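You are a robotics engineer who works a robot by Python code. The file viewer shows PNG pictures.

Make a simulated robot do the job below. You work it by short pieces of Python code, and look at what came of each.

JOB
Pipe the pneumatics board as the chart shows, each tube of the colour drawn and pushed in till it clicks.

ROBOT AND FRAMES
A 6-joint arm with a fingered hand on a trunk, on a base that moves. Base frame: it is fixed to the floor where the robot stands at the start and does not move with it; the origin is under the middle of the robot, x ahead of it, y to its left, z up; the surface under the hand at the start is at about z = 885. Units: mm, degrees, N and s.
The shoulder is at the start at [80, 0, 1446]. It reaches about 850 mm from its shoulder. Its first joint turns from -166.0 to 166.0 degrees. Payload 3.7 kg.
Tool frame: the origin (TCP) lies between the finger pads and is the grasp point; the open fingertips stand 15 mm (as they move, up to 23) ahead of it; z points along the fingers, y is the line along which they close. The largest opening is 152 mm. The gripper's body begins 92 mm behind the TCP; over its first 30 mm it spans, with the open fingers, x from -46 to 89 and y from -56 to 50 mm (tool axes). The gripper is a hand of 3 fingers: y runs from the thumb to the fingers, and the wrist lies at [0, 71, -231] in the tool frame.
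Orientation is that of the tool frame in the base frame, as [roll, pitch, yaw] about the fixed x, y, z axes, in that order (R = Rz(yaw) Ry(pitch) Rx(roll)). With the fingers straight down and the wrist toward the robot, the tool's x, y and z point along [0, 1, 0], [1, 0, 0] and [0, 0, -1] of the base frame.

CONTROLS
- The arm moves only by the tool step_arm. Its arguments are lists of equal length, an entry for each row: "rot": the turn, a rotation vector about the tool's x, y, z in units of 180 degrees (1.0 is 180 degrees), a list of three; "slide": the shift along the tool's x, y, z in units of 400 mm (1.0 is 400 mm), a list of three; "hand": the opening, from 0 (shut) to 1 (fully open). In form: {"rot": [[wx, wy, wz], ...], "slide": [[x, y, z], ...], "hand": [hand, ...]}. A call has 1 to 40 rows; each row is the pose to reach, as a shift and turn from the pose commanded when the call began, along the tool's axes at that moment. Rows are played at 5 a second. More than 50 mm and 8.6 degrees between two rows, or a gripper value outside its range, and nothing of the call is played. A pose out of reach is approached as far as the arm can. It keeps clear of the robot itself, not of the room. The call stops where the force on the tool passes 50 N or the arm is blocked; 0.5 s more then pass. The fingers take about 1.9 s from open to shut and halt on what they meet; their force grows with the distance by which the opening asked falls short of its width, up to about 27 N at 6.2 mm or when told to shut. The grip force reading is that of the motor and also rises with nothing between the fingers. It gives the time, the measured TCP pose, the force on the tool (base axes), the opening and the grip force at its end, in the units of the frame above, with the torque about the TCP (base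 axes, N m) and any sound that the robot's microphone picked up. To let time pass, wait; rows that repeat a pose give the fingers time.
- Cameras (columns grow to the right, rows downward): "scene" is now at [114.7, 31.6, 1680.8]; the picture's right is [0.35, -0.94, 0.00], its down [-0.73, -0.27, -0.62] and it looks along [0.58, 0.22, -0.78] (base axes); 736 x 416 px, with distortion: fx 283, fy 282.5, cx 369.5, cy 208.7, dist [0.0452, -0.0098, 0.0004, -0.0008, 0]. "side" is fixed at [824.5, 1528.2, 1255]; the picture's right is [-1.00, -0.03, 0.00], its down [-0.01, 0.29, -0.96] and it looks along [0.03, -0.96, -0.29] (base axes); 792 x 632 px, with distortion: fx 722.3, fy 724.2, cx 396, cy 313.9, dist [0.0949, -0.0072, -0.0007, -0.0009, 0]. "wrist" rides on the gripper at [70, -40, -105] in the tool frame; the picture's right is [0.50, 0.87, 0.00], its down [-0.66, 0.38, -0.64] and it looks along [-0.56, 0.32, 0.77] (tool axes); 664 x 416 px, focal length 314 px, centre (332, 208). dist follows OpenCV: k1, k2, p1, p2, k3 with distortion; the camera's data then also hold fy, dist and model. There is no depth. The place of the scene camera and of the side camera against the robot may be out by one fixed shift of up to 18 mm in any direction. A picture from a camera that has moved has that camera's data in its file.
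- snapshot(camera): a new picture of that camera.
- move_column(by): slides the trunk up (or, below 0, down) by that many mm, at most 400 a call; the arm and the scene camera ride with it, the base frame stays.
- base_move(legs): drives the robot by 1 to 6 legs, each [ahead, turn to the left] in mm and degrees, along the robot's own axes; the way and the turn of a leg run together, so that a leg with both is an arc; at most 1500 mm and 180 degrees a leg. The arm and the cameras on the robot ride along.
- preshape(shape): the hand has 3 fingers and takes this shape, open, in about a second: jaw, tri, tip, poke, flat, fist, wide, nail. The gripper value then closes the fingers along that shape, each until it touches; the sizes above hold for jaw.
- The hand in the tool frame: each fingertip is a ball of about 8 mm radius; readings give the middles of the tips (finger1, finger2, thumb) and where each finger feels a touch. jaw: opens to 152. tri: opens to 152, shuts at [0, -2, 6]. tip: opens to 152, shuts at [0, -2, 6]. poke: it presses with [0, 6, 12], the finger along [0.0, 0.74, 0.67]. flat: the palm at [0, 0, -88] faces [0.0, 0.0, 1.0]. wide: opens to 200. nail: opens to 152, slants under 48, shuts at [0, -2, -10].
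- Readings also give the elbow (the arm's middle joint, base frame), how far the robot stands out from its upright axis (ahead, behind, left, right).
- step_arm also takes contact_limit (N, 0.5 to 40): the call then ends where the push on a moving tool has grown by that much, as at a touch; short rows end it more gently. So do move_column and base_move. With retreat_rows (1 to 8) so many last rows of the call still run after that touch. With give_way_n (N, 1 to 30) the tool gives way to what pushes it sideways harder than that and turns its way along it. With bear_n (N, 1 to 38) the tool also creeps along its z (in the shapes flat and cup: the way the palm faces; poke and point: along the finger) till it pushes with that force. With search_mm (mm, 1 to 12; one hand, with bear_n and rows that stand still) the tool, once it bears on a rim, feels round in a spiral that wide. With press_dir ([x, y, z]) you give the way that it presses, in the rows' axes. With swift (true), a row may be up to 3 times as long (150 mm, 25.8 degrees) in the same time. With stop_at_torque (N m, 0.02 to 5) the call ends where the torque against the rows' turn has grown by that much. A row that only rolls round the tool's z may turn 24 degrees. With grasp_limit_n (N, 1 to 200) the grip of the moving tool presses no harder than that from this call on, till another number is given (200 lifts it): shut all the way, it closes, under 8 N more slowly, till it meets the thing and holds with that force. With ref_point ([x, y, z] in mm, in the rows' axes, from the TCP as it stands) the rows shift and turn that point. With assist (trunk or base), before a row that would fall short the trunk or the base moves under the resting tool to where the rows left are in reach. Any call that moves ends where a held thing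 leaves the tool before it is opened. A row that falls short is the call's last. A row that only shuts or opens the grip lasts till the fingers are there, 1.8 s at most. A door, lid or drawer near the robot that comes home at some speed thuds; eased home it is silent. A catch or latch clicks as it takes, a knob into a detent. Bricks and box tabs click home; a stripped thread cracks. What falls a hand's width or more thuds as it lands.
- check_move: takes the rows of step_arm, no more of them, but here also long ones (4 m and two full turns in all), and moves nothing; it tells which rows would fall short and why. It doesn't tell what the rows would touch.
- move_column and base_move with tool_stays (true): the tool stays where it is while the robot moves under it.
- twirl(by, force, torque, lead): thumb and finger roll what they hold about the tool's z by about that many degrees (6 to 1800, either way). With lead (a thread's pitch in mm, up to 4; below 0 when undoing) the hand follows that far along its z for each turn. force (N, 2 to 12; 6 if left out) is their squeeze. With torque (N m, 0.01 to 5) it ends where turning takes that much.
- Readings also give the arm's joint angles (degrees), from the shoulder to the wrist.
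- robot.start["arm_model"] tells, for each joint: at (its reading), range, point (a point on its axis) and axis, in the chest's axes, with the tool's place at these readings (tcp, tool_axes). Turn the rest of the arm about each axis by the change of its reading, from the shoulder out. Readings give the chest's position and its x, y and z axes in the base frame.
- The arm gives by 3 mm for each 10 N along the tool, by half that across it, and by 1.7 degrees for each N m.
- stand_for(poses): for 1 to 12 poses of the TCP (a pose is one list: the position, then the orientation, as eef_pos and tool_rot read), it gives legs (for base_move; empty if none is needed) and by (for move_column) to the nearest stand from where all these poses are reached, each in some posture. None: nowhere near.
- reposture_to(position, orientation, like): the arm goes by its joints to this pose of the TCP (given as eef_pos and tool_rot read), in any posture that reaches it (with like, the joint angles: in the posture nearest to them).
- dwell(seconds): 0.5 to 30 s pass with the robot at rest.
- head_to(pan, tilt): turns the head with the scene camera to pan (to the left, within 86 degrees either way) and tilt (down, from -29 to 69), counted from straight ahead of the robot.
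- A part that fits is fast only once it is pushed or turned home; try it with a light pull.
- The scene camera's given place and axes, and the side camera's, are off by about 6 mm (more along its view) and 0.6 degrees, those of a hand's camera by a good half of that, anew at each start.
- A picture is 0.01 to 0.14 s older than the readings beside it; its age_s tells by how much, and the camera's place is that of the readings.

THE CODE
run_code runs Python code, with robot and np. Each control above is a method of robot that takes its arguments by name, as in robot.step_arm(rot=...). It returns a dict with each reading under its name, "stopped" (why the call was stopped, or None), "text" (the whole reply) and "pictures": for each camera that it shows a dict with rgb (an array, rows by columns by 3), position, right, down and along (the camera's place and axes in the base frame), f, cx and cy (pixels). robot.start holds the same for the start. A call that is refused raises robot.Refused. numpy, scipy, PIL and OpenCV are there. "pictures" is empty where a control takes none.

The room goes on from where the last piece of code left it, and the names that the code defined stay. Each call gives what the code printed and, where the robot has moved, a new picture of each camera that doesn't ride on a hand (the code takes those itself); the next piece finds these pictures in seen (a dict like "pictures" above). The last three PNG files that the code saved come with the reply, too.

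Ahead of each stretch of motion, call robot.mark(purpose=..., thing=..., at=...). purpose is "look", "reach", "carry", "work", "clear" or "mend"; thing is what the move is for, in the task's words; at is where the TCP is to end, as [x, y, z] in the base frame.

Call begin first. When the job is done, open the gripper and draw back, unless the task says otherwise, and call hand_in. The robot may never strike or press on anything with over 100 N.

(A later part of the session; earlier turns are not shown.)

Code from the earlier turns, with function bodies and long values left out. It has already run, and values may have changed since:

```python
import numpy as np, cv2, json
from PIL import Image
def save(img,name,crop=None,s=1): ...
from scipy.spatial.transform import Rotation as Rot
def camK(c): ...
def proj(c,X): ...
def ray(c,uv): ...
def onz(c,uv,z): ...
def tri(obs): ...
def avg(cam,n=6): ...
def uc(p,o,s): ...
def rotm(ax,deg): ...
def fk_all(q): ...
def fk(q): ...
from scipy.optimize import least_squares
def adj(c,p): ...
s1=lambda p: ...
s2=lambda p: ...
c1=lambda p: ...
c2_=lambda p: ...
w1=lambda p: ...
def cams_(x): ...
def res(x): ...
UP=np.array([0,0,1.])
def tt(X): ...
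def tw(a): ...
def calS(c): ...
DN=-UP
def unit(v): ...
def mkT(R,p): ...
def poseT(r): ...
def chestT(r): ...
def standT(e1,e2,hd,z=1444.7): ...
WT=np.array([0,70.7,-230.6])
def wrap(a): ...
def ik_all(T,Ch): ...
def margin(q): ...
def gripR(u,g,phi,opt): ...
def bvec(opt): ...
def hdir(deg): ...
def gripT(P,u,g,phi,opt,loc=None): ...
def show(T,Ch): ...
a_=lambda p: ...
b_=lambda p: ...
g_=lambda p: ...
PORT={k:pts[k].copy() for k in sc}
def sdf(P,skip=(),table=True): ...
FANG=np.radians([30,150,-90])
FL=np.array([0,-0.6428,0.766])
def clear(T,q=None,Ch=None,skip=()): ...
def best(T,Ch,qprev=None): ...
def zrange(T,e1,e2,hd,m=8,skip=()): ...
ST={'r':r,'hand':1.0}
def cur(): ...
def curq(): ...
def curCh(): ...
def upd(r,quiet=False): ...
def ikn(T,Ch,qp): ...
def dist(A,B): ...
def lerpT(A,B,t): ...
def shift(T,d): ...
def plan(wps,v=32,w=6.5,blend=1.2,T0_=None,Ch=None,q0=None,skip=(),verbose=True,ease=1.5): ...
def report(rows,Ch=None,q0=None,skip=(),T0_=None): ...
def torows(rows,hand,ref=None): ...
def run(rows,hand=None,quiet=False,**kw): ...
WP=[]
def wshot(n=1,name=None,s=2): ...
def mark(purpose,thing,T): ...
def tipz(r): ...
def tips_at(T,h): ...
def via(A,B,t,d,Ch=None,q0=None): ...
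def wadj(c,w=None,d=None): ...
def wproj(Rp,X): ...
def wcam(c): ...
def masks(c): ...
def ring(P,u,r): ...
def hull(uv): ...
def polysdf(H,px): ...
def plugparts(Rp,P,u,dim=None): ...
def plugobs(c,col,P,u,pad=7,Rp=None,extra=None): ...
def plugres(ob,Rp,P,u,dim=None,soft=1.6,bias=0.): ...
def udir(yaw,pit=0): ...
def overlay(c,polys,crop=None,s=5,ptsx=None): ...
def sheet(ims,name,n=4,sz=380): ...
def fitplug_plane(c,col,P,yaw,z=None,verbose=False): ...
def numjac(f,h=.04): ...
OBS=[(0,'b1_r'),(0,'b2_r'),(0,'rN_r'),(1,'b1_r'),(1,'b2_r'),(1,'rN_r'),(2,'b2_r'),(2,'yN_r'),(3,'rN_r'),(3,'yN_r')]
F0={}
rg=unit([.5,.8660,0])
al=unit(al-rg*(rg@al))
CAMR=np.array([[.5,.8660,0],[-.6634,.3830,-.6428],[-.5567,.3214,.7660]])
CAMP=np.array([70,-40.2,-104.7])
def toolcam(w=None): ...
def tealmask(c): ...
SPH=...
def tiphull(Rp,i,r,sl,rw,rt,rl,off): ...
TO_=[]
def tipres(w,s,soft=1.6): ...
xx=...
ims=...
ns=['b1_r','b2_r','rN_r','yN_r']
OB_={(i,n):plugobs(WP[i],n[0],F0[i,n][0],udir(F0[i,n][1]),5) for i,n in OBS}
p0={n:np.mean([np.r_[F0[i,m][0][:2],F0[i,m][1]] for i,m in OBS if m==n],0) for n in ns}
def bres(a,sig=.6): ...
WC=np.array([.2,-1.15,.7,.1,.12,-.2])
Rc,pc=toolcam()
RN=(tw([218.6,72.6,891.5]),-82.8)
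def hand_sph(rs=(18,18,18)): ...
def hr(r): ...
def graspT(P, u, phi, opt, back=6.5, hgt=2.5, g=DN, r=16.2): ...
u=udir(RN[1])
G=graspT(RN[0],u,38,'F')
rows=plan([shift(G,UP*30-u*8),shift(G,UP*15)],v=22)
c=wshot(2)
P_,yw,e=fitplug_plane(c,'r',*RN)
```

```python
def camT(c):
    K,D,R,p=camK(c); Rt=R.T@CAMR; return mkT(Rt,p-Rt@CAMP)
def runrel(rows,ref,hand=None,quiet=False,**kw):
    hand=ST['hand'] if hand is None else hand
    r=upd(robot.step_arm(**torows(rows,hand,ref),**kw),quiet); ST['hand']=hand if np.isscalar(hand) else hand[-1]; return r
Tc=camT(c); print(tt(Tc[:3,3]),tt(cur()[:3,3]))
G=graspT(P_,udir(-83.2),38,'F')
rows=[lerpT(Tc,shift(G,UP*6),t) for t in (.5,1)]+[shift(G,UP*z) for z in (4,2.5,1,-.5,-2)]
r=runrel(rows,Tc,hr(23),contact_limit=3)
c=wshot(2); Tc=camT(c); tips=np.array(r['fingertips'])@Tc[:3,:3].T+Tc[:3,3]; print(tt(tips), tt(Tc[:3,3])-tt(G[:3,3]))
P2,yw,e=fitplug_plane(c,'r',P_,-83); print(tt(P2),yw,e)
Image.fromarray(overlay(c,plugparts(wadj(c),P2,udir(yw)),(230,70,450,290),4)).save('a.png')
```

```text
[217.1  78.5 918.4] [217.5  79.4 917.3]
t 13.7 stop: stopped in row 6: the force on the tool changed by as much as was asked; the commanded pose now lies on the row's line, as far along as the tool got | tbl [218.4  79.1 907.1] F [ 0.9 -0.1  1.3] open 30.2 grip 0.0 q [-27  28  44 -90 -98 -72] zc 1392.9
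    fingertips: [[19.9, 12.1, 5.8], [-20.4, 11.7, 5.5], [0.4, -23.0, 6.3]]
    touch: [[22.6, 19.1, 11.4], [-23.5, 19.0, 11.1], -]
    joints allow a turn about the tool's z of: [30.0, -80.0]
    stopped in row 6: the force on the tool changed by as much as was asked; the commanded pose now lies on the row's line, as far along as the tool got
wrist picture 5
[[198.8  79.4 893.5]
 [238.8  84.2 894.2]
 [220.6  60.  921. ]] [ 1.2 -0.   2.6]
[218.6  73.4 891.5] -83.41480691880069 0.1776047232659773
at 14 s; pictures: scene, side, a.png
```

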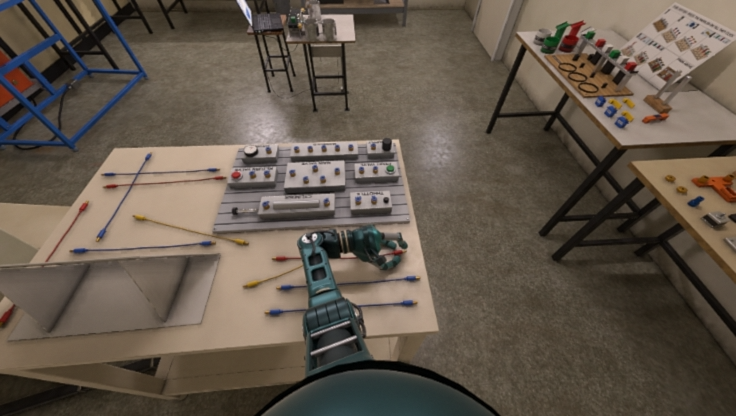

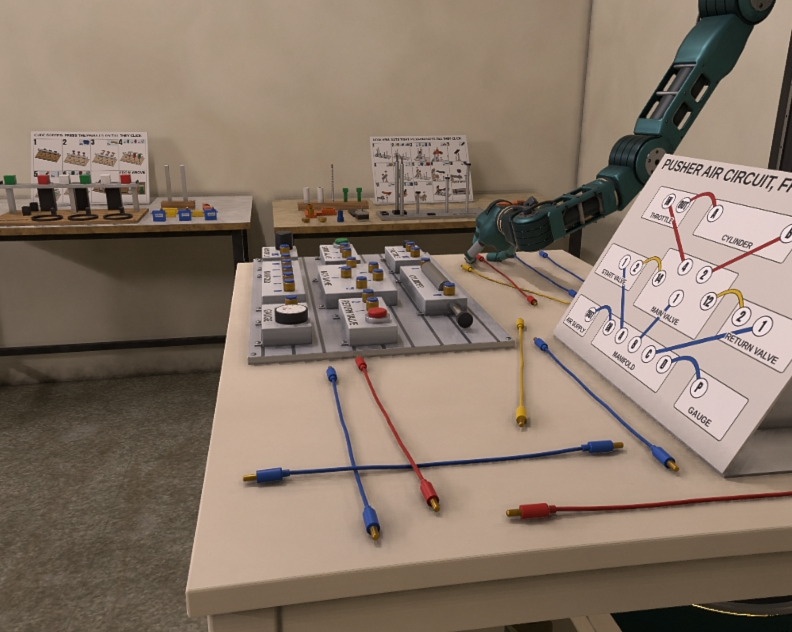

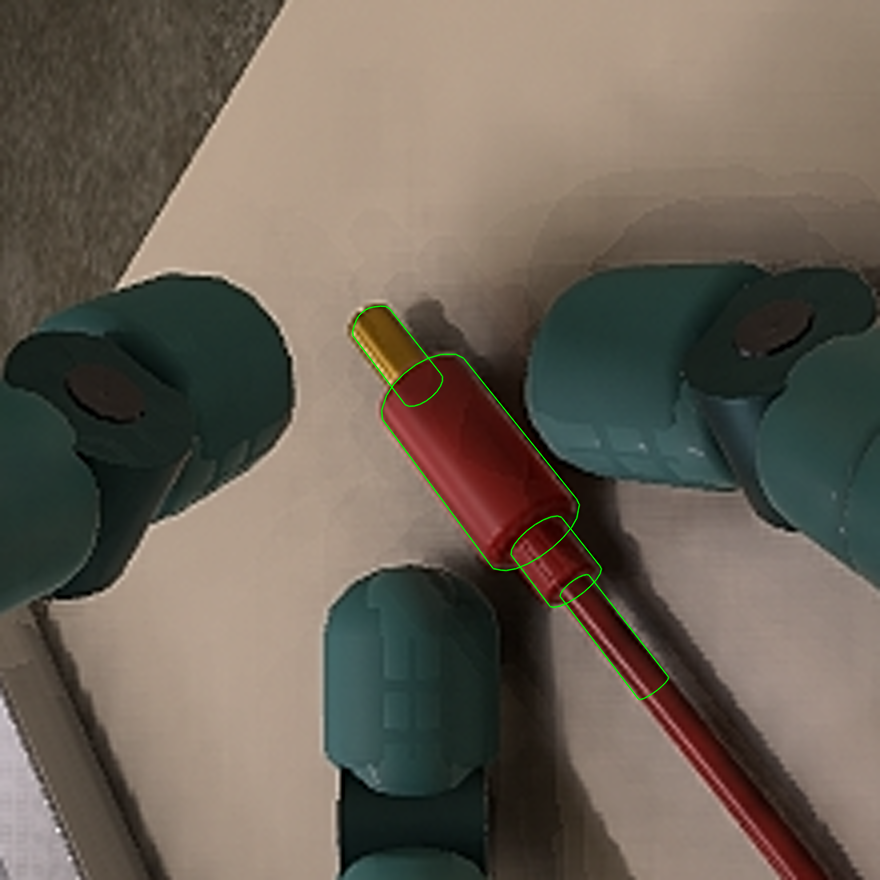

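```python
rows=[shift(Tc,UP*z) for z in (-1,-2,-2.6,-2.6,-2.6)]
r=runrel(rows,Tc,[hr(20.5),hr(18),hr(14),0,0])
c=wshot(2); Tc=camT(c); tips=np.array(r['fingertips'])@Tc[:3,:3].T+Tc[:3,3]; print(tt(tips))
save(c['rgb'],'a.png',(230,70,450,290),4)
```

```text
t 24.8 stop: None | tbl [219.6  79.4 904. ] F [-0.1 -0.6  1.6] open 17.2 grip 26.9 q [-27  28  43 -89 -98 -71] zc 1393.0
    mean force: [-0.05, 0.07, 1.91]
    fingertips: [[10.0, 6.2, 3.3], [-10.0, 7.2, 3.2], [-0.2, 0.0, -2.7]]
    touch: [[5.5, 8.8, 10.5], [-5.2, 7.6, 9.3], -]
    joints allow a turn about the tool's z of: [30.0, -80.0]
wrist picture 6
[[208.5  78.5 896.5]
 [228.3  81.6 895.9]
 [218.5  80.7 905.1]]
at 25 s; pictures: scene, side, a.png
```

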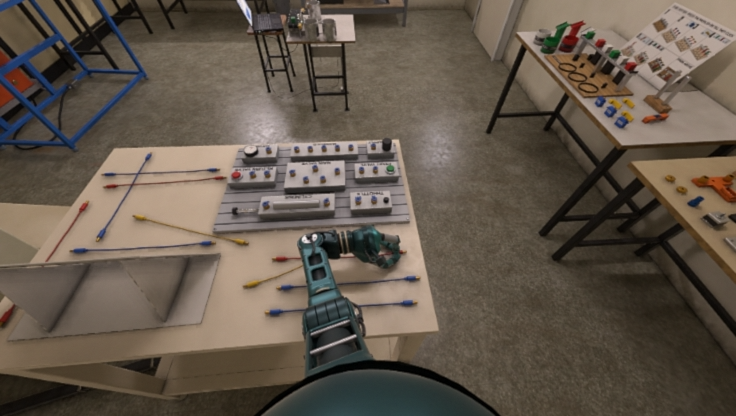

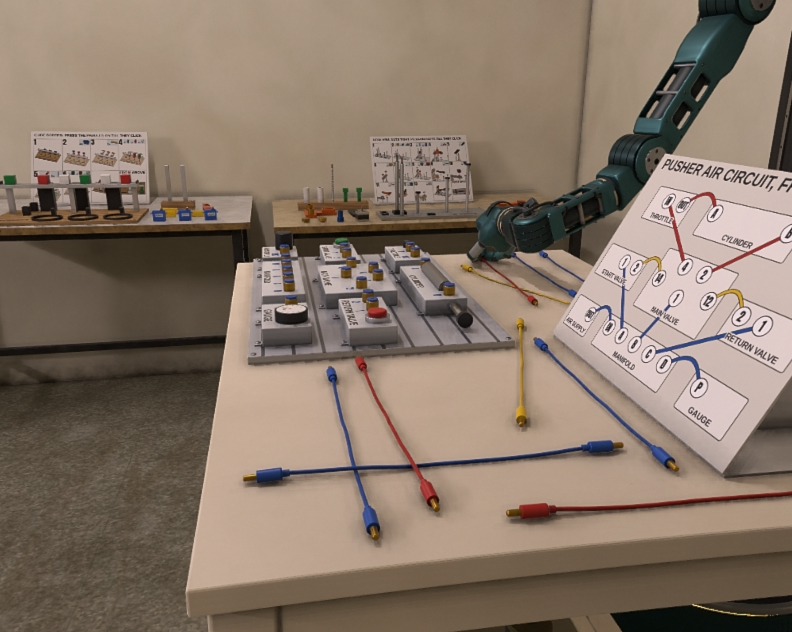

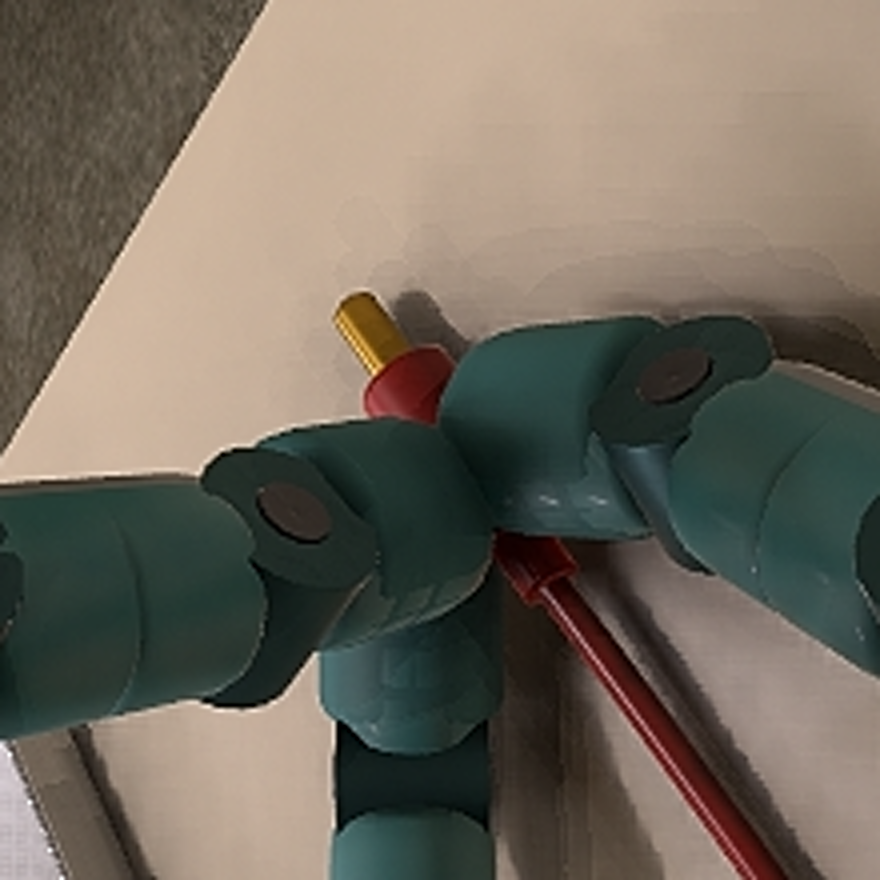

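```python
mark('carry','red tube, first plug to throttle OUT',PORT['TO']+20*UP)
rows=[shift(Tc,UP*z-u*z*.15) for z in (3,9,18,30,43,53,58)]
r=runrel(rows,Tc,0)
c=wshot(2); Tc=camT(c)
save(c['rgb'],'a.png',(230,70,450,290),4); save(c['rgb'],'b.png',None,2)
d=avg('side',2); save(d['rgb'],'c.png',(430,160,600,320),6)
```

```text
t 26.6 stop: None | tbl [217.9  87.4 962. ] F [ 0.5  0.6 -0.3] open 17.2 grip 26.8 q [-28  24  64 -92 -99 -88] zc 1393.0
    fingertips: [[10.0, 6.2, 3.3], [-10.0, 7.2, 3.2], [-0.2, 0.0, -2.7]]
    touch: [[5.7, 9.2, 10.1], [-4.8, 7.8, 9.0], -]
    joints allow a turn about the tool's z of: [20.0, -70.0]
wrist picture 7
at 28 s; pictures: scene, side, a.png, b.png, c.png
```

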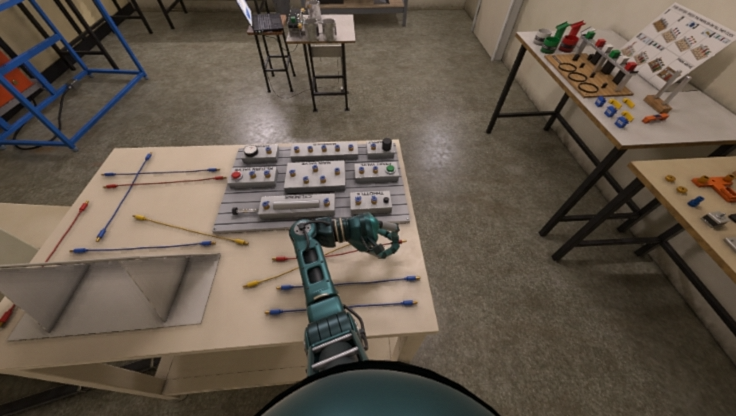

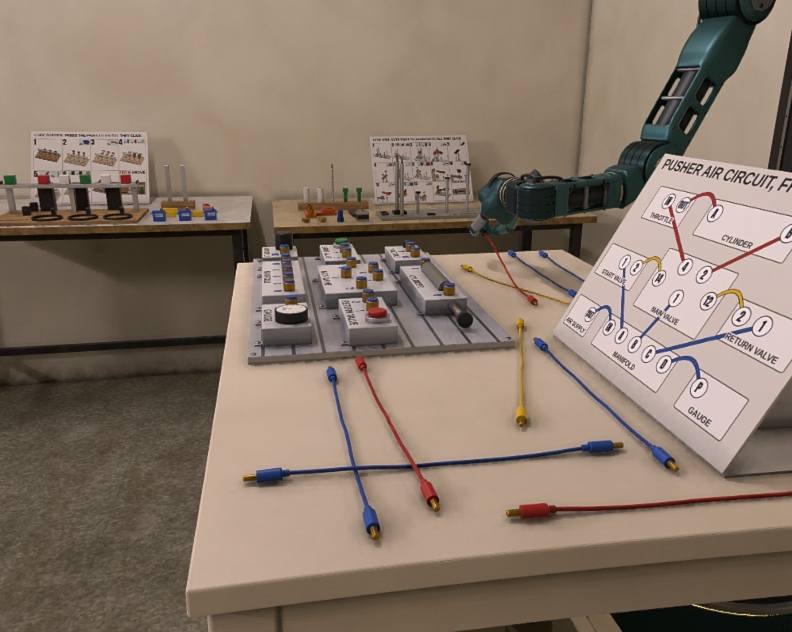

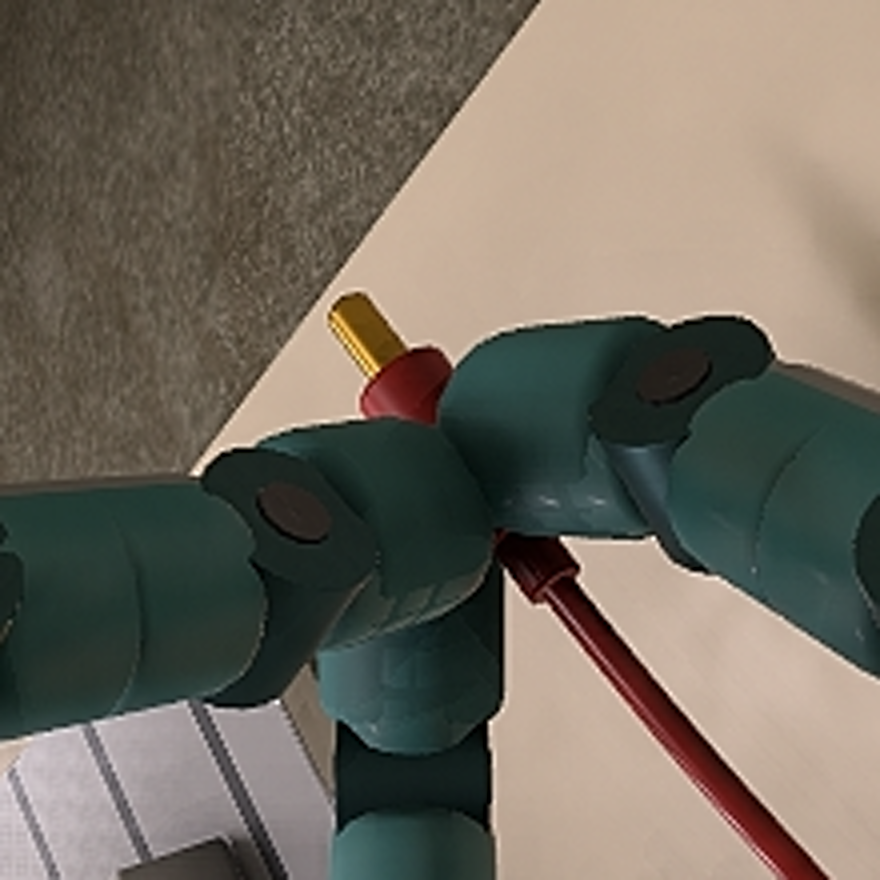

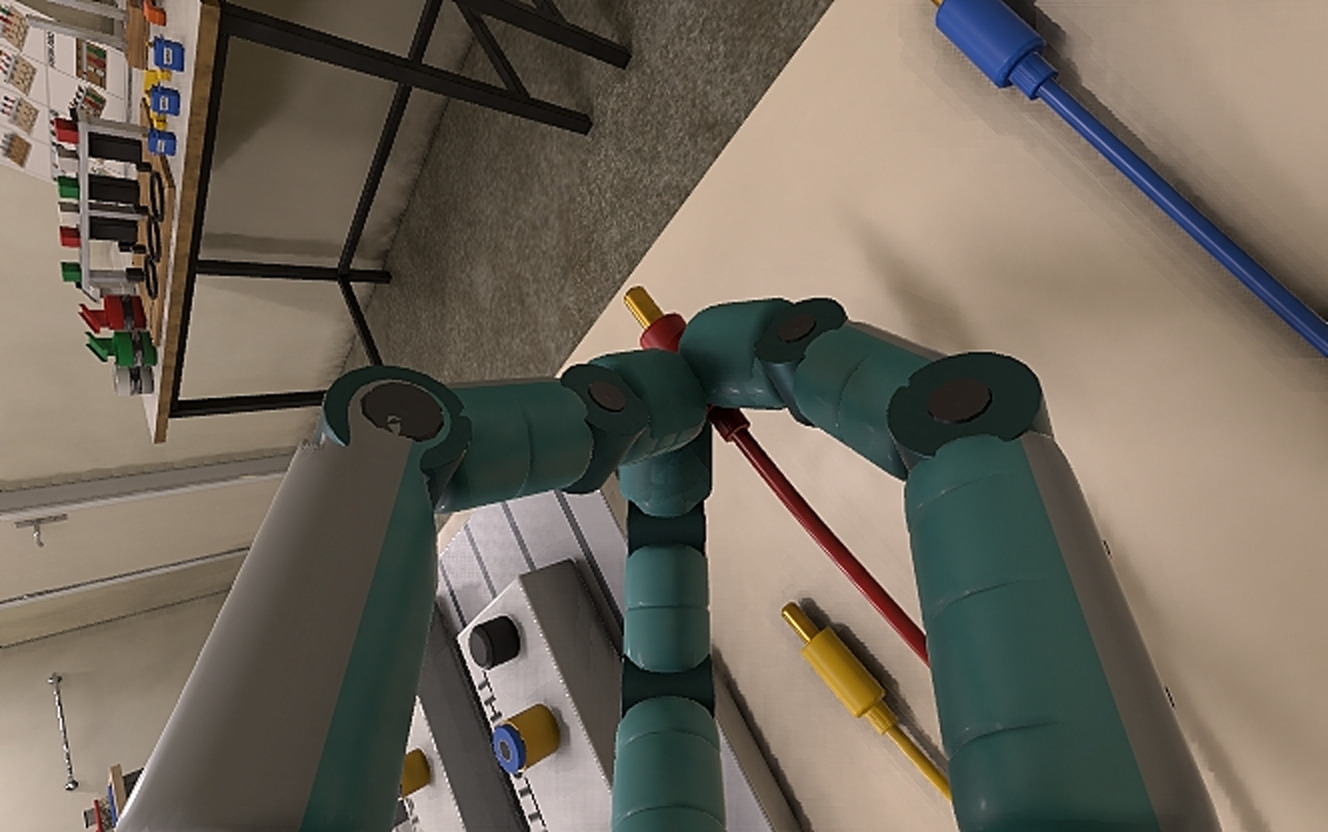

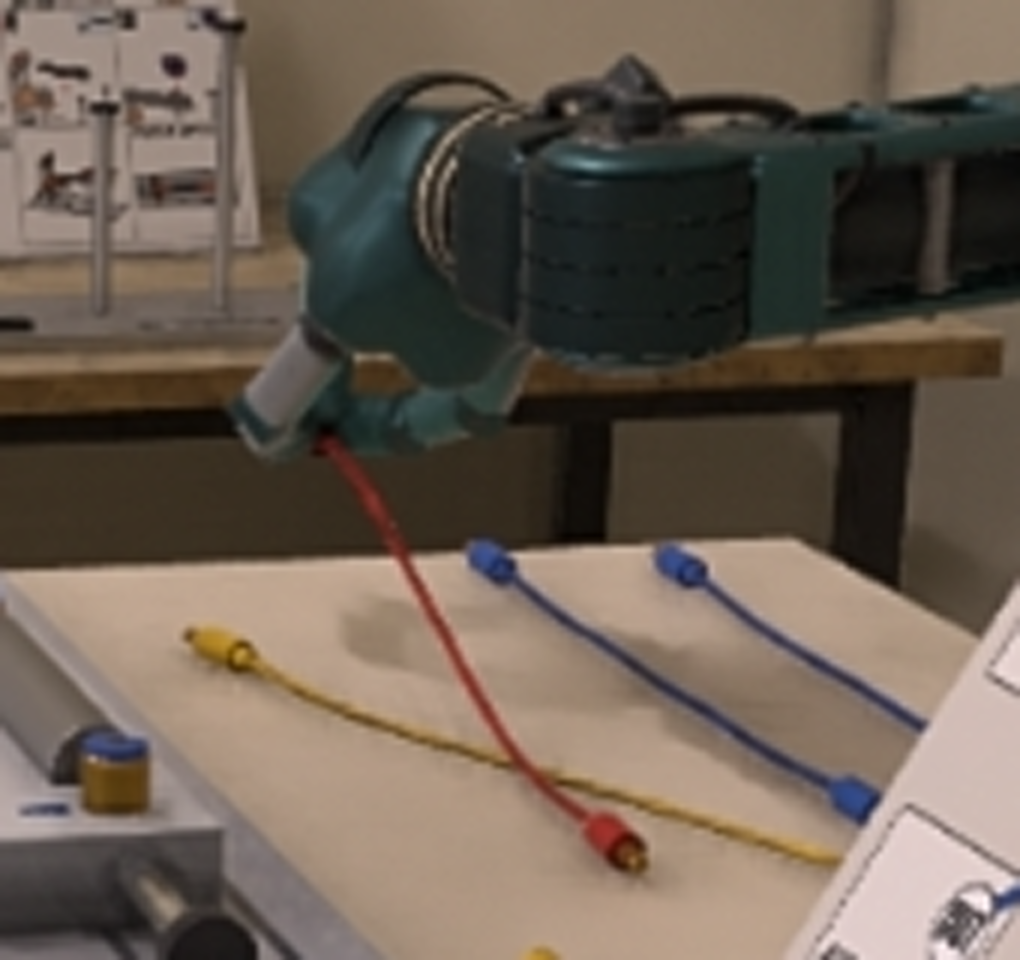

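```python
def inhand(c,col,P0,u0,xs=.5,verbose=True,extra=None):
    Rp=toolcam(); P=np.array(P0,float); u=unit(u0)
    t=ST['r'].get('touch'); 
    for pad,soft in ((14,8),(8,3),(6,1.6)):
        ob=plugobs(c,col,P,u,pad,Rp,extra); a1=unit(np.cross(u,[1,0,0])); a2=np.cross(u,a1)
        g=lambda a:(P+a[:3],unit(u+a1*a[3]*.05+a2*a[4]*.05))
        def f(a):
            Pp,uu=g(a); d=Pp-P0; s=unit(np.cross(u0,[0,0,1]))
            return np.r_[plugres(ob,Rp,Pp,uu,soft=soft),(d@s)/xs*1.0,d*.15,(uu-unit(u0))*3]
        o=least_squares(f,np.zeros(5),jac=numjac(f),max_nfev=25); P,u=g(o.x)
    if verbose: print('in hand P',P,'u',np.round(u,3).tolist(),'phi %.1f'%np.degrees(np.arccos(u[2])),'tip',P+u*24.5,'rms %.3f'%np.sqrt(np.mean(o.fun**2)))
    return P,u
Tg=camT(WP[6]); P0=np.linalg.inv(Tg)[:3]@np.r_[P2,1]; u0=Tg[:3,:3].T@udir(-83.2); print(P0,u0)
P0[0]=0
for i in (6,7): Ph,uh=inhand(WP[i],'r',P0,u0)
ims=[overlay(WP[7],plugparts(toolcam(),Ph,uh))]
PD=np.array([7.5,3.,8.5,15.])
def portparts(Rp,P,pd=None):
    rc,hc,rb,hb=PD if pd is None else pd
    f=lambda L:hull(wproj(Rp,np.concatenate([ring(P-UP*s,UP,r) for s,r in L])))
    return [f([(0,rc-.4),(.4,rc),(hc,rc)]),f([(hc,rb),(hc+hb,rb)]),f([(0,4.)])]
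def portobs(c,P,pad=6,Rp=None,excl=()):
    Rp=wadj(c) if Rp is None else Rp; pa=portparts(Rp,P); A=np.concatenate(pa); m=masks(c)
    x0,y0=np.maximum(np.floor(A.min(0)-pad),0).astype(int); x1,y1=np.minimum(np.ceil(A.max(0)+pad),[663,415]).astype(int)
    X,Y=np.meshgrid(np.arange(x0,x1+1),np.arange(y0,y1+1)); px=np.c_[X.ravel(),Y.ravel()]
    if len(px)==0: return None
    d=np.min([polysdf(H,px) for H in pa[:2]],0); k=(d<pad)&~m['occ'][px[:,1],px[:,0]]&(polysdf(pa[2],px)>2)
    for H in excl: k&=polysdf(H,px)>2.5
    px=px[k]; return dict(px=px.astype(float),mb=m['b'][px[:,1],px[:,0]],my=m['y'][px[:,1],px[:,0]])
def portres(ob,Rp,P,pd=None,soft=1.6):
    pa=portparts(Rp,P,pd); f=lambda v:np.clip(.5-v/soft,0,1); a=f(polysdf(pa[0],ob['px'])); b=f(polysdf(pa[1],ob['px']))*(1-a)
    return np.r_[a-ob['mb'],b-ob['my']]
def fitport(c,P,excl=(),pads=((14,8),(8,3),(5,1.6)),Rp=None):
    Rp=wadj(c) if Rp is None else Rp; P=np.array(P,float)
    for pad,soft in pads:
        ob=portobs(c,P,pad,Rp,excl); f=lambda a:portres(ob,Rp,P+[a[0],a[1],0],soft=soft)
        o=least_squares(f,np.zeros(2),jac=numjac(f),max_nfev=20); P=P+[o.x[0],o.x[1],0]
    return P,np.sqrt(np.mean(o.fun**2))
PF={}
for i,k in [(1,'TI'),(1,'TO'),(2,'TI'),(2,'S1'),(3,'TI'),(4,'TI'),(7,'TI')]:
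    P_,e=fitport(WP[i],PORT[k]); PF[i,k]=P_; print(i,k,tt(P_),round(e,3)); ims.append(overlay(WP[i],portparts(wadj(WP[i]),P_)))
sheet(ims,'a.png')
def insT(port,Ph,uh,h,above):
    # tool pose with the plug upright, its stem tip 'above' mm over the port's top, and the tool's z leaning toward h
    g=unit(np.array([0,0,1.])-uh*uh[2]); A=np.array([uh,g,np.cross(uh,g)]).T; hv=hdir(h); B=np.array([DN,hv,np.cross(DN,hv)]).T
    R=B@A.T; return mkT(R,port+UP*above-R@(Ph+uh*24.5))
for h in (30,45,60,70,80):
    print(h,[ (np.round(best(insT(PORT['TO'],Ph,uh,h,a),curCh())[1]),round(clear(insT(PORT['TO'],Ph,uh,h,a),skip=('TO',)))) for a in (40,-13)])
```

```text
[ 0.6  6.3 11.4] [ 0.  -0.6  0.8]
in hand P [ 0.7  6.1 13.2] u [0.054, -0.624, 0.78] phi 38.7 tip [ 2.1 -9.1 32.3] rms 0.139
in hand P [-0.4  6.7 15.2] u [0.054, -0.665, 0.745] phi 41.8 tip [ 0.9 -9.6 33.5] rms 0.101
1 TI [390.3 128.7 940.6] 0.158
1 TO [390.1 179.3 940.6] 0.139
2 TI [386.1 129.2 940.6] 0.211
2 S1 [521.7 113.4 940.6] 0.166
3 TI [385.8 129.4 940.6] 0.191
4 TI [390.1 129.4 940.6] 0.131
7 TI [386.5 129.2 940.6] 0.217
30 [(np.float64(6.0), 60), (np.float64(15.0), 20)]
45 [(np.float64(10.0), 55), (np.float64(20.0), 16)]
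60 [(np.float64(17.0), 51), (np.float64(16.0), 5)]
70 [(np.float64(14.0), 50), (np.int64(-99), -2)]
80 [(np.int64(-99), 49), (np.int64(-99), -4)]
at 28 s; pictures: a.png
```

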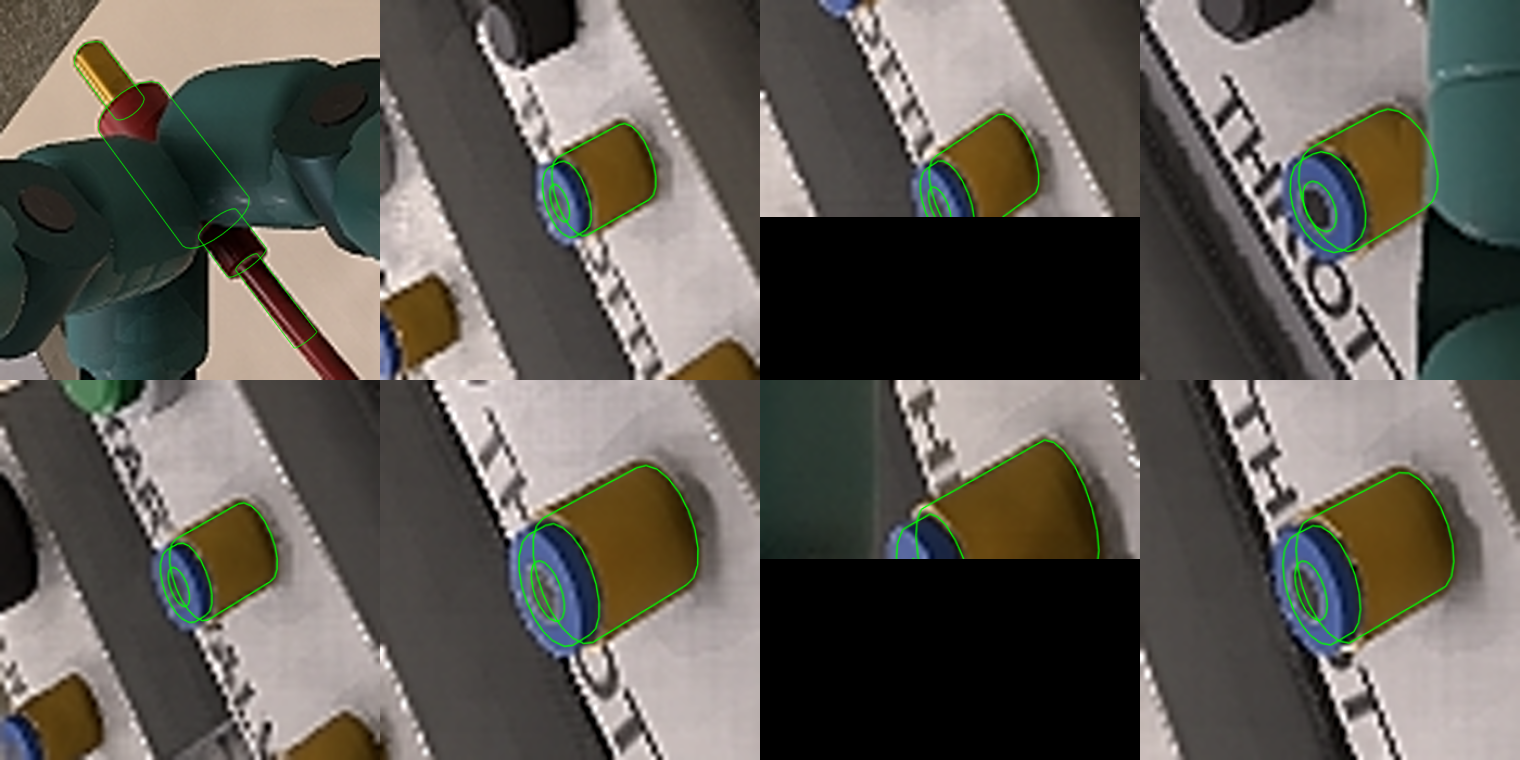

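```python
PV=[(1,'TI'),(2,'TI'),(3,'TI'),(4,'TI'),(7,'TI')]
Pp=tw([386.5,129.2,942.5]); pd=PD.copy()
for pad,soft in ((8,4),(5,2)):
    PD=pd; obs={i:portobs(WP[i],Pp,pad) for i,k in PV}
    def f(a): return np.concatenate([portres(obs[i],wadj(WP[i],None,a[7+6*j:13+6*j]*[.6,.6,.6,.08,.08,.08]),Pp+a[:3],pd+a[3:7],soft) for j,(i,k) in enumerate(PV)]+[a[7:]*2])
    o=least_squares(f,np.zeros(37),jac=numjac(f),max_nfev=15); Pp=Pp+o.x[:3]; pd=pd+o.x[3:7]; print(tt(Pp),pd,o.x[7:].reshape(5,6))
PD=pd; ZP=Pp[2]
for k in PORT: PORT[k][2]=ZP
ims=[]
for i,k in [(1,'TI'),(1,'TO'),(2,'TI'),(2,'S1'),(2,'SUP'),(3,'TI'),(4,'TI'),(7,'TI')]:
    P_,e=fitport(WP[i],PORT[k]); PF[i,k]=P_; print(i,k,tt(P_),round(e,3)); ims.append(overlay(WP[i],portparts(wadj(WP[i]),P_)))
P3,yw,e=fitplug_plane(WP[6],'r',P2,-83,891.3); print(tt(P3),yw,e)
P0=np.linalg.inv(Tg)[:3]@np.r_[P3,1]; u0=Tg[:3,:3].T@udir(yw); print(P0,np.round(u0,3).tolist())
ims.append(overlay(WP[6],plugparts(toolcam(),P0,u0)));ims.append(overlay(WP[7],plugparts(toolcam(),P0,u0)))
sheet(ims,'a.png')
```

```text
[383.2 129.7 944. ] [ 8.4  4.   8.6 15.2] [[-0.2 -0.1 -0.6 -0.4 -0.5  0.1]
 [-0.1 -0.1 -0.1 -0.1 -0.   0. ]
 [ 0.3 -0.1  0.7  0.2  0.4 -0.2]
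 [-0.1 -0.1 -0.2 -0.1 -0.1  0. ]
 [ 0.1  0.4  0.2  0.3  0.   0. ]]
[383.2 129.7 944.2] [ 8.4  4.2  8.7 15.2] [[-0.3 -0.2 -0.6 -0.5 -0.5  0.1]
 [-0.1 -0.1 -0.1 -0.1 -0.   0. ]
 [ 0.3 -0.1  0.8  0.2  0.4 -0.2]
 [-0.1 -0.1 -0.2 -0.1 -0.1  0. ]
 [ 0.1  0.5  0.2  0.4  0.   0.1]]
1 TI [385.9 129.5 944.2] 0.097
1 TO [385.7 179.7 944.2] 0.094
2 TI [383.4 129.7 944.2] 0.099
2 S1 [517.4 114.1 944.2] 0.097
2 SUP [636.1 110.4 944.2] 0.111
3 TI [381.5 130.1 944.2] 0.091
4 TI [383.8 129.8 944.2] 0.095
7 TI [382.6 129.3 944.2] 0.1
[218.1  72.2 891.3] -85.64474533217866 0.13557099956911894
[ 1.3  5.8 12.4] [0.043, -0.612, 0.79]
at 28 s; pictures: a.png
```

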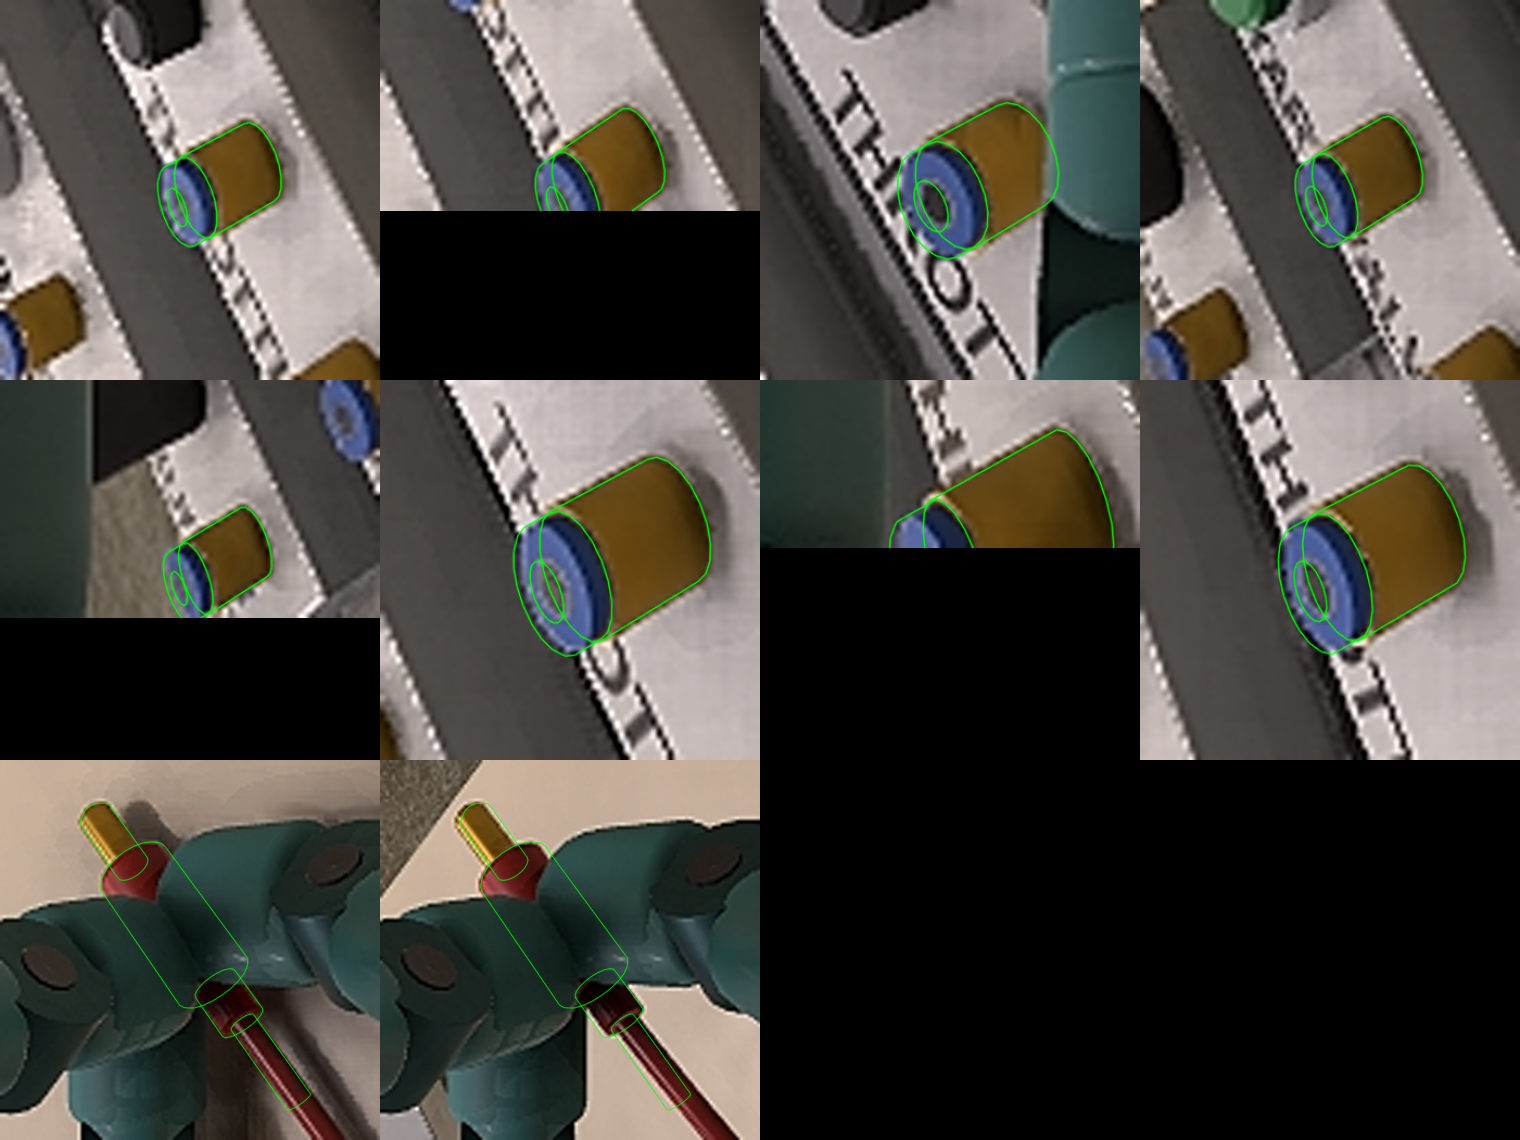

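```python
def mview(c,crop,s=5):
    m=masks(c); x0,y0,x1,y1=crop
    v=np.dstack([np.maximum(m['r'],m['y']),np.maximum(m['y'],m['occ']*.35),np.maximum(m['b'],m['occ']*.35)])
    a=cv2.resize((v[y0:y1,x0:x1]*255).astype(np.uint8),None,fx=s,fy=s,interpolation=cv2.INTER_NEAREST); b=cv2.resize(c['rgb'][y0:y1,x0:x1],None,fx=s,fy=s,interpolation=cv2.INTER_NEAREST)
    return np.concatenate([b,a],1)
Image.fromarray(mview(WP[6],(295,130,405,250),7)).save('a.png')
Image.fromarray(mview(WP[7],(235,340,295,400),12)).save('b.png')
for y_ in (222,230): print(WP[6]['rgb'][y_,360:385].tolist())
print(WP[7]['rgb'][372,240:285].tolist())
```

```text
[[36, 28, 20], [36, 26, 18], [36, 24, 16], [34, 22, 14], [32, 22, 14], [38, 24, 16], [38, 14, 8], [84, 46, 42], [73, 28, 26], [134, 90, 90], [122, 80, 80], [61, 17, 16], [67, 22, 18], [64, 20, 17], [58, 20, 16], [45, 14, 10], [36, 12, 7], [24, 5, 1], [84, 68, 64], [85, 72, 68], [92, 81, 77], [86, 75, 72], [72, 62, 59], [59, 51, 48], [52, 44, 42]]
[[34, 26, 20], [34, 26, 18], [34, 27, 20], [32, 25, 18], [32, 24, 17], [35, 28, 20], [28, 21, 14], [26, 19, 12], [27, 21, 14], [26, 20, 14], [30, 20, 14], [30, 13, 7], [70, 40, 34], [88, 44, 40], [72, 24, 22], [176, 128, 128], [109, 60, 59], [70, 18, 17], [74, 22, 18], [73, 22, 18], [69, 24, 20], [56, 18, 14], [42, 12, 8], [26, 4, 0], [118, 102, 95]]
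[[70, 66, 64], [64, 61, 59], [64, 60, 58], [58, 55, 53], [62, 60, 58], [90, 89, 94], [0, 0, 20], [100, 112, 156], [80, 92, 140], [117, 123, 154], [60, 58, 68], [68, 62, 62], [58, 54, 58], [104, 105, 124], [91, 100, 140], [80, 96, 152], [83, 102, 159], [60, 78, 127], [14, 29, 67], [25, 38, 70], [30, 40, 66], [32, 32, 40], [64, 48, 26], [104, 76, 33], [102, 70, 18], [102, 70, 16], [103, 70, 18], [102, 70, 18], [102, 71, 19], [101, 69, 18], [100, 70, 19], [98, 68, 19], [96, 67, 18], [94, 66, 18], [90, 64, 18], [89, 62, 19], [86, 60, 19], [80, 57, 18], [73, 52, 21], [74, 58, 40], [92, 82, 73], [96, 88, 84], [96, 89, 86], [110, 102, 99], [112, 103, 100]]
at 28 s; pictures: a.png, b.png
```

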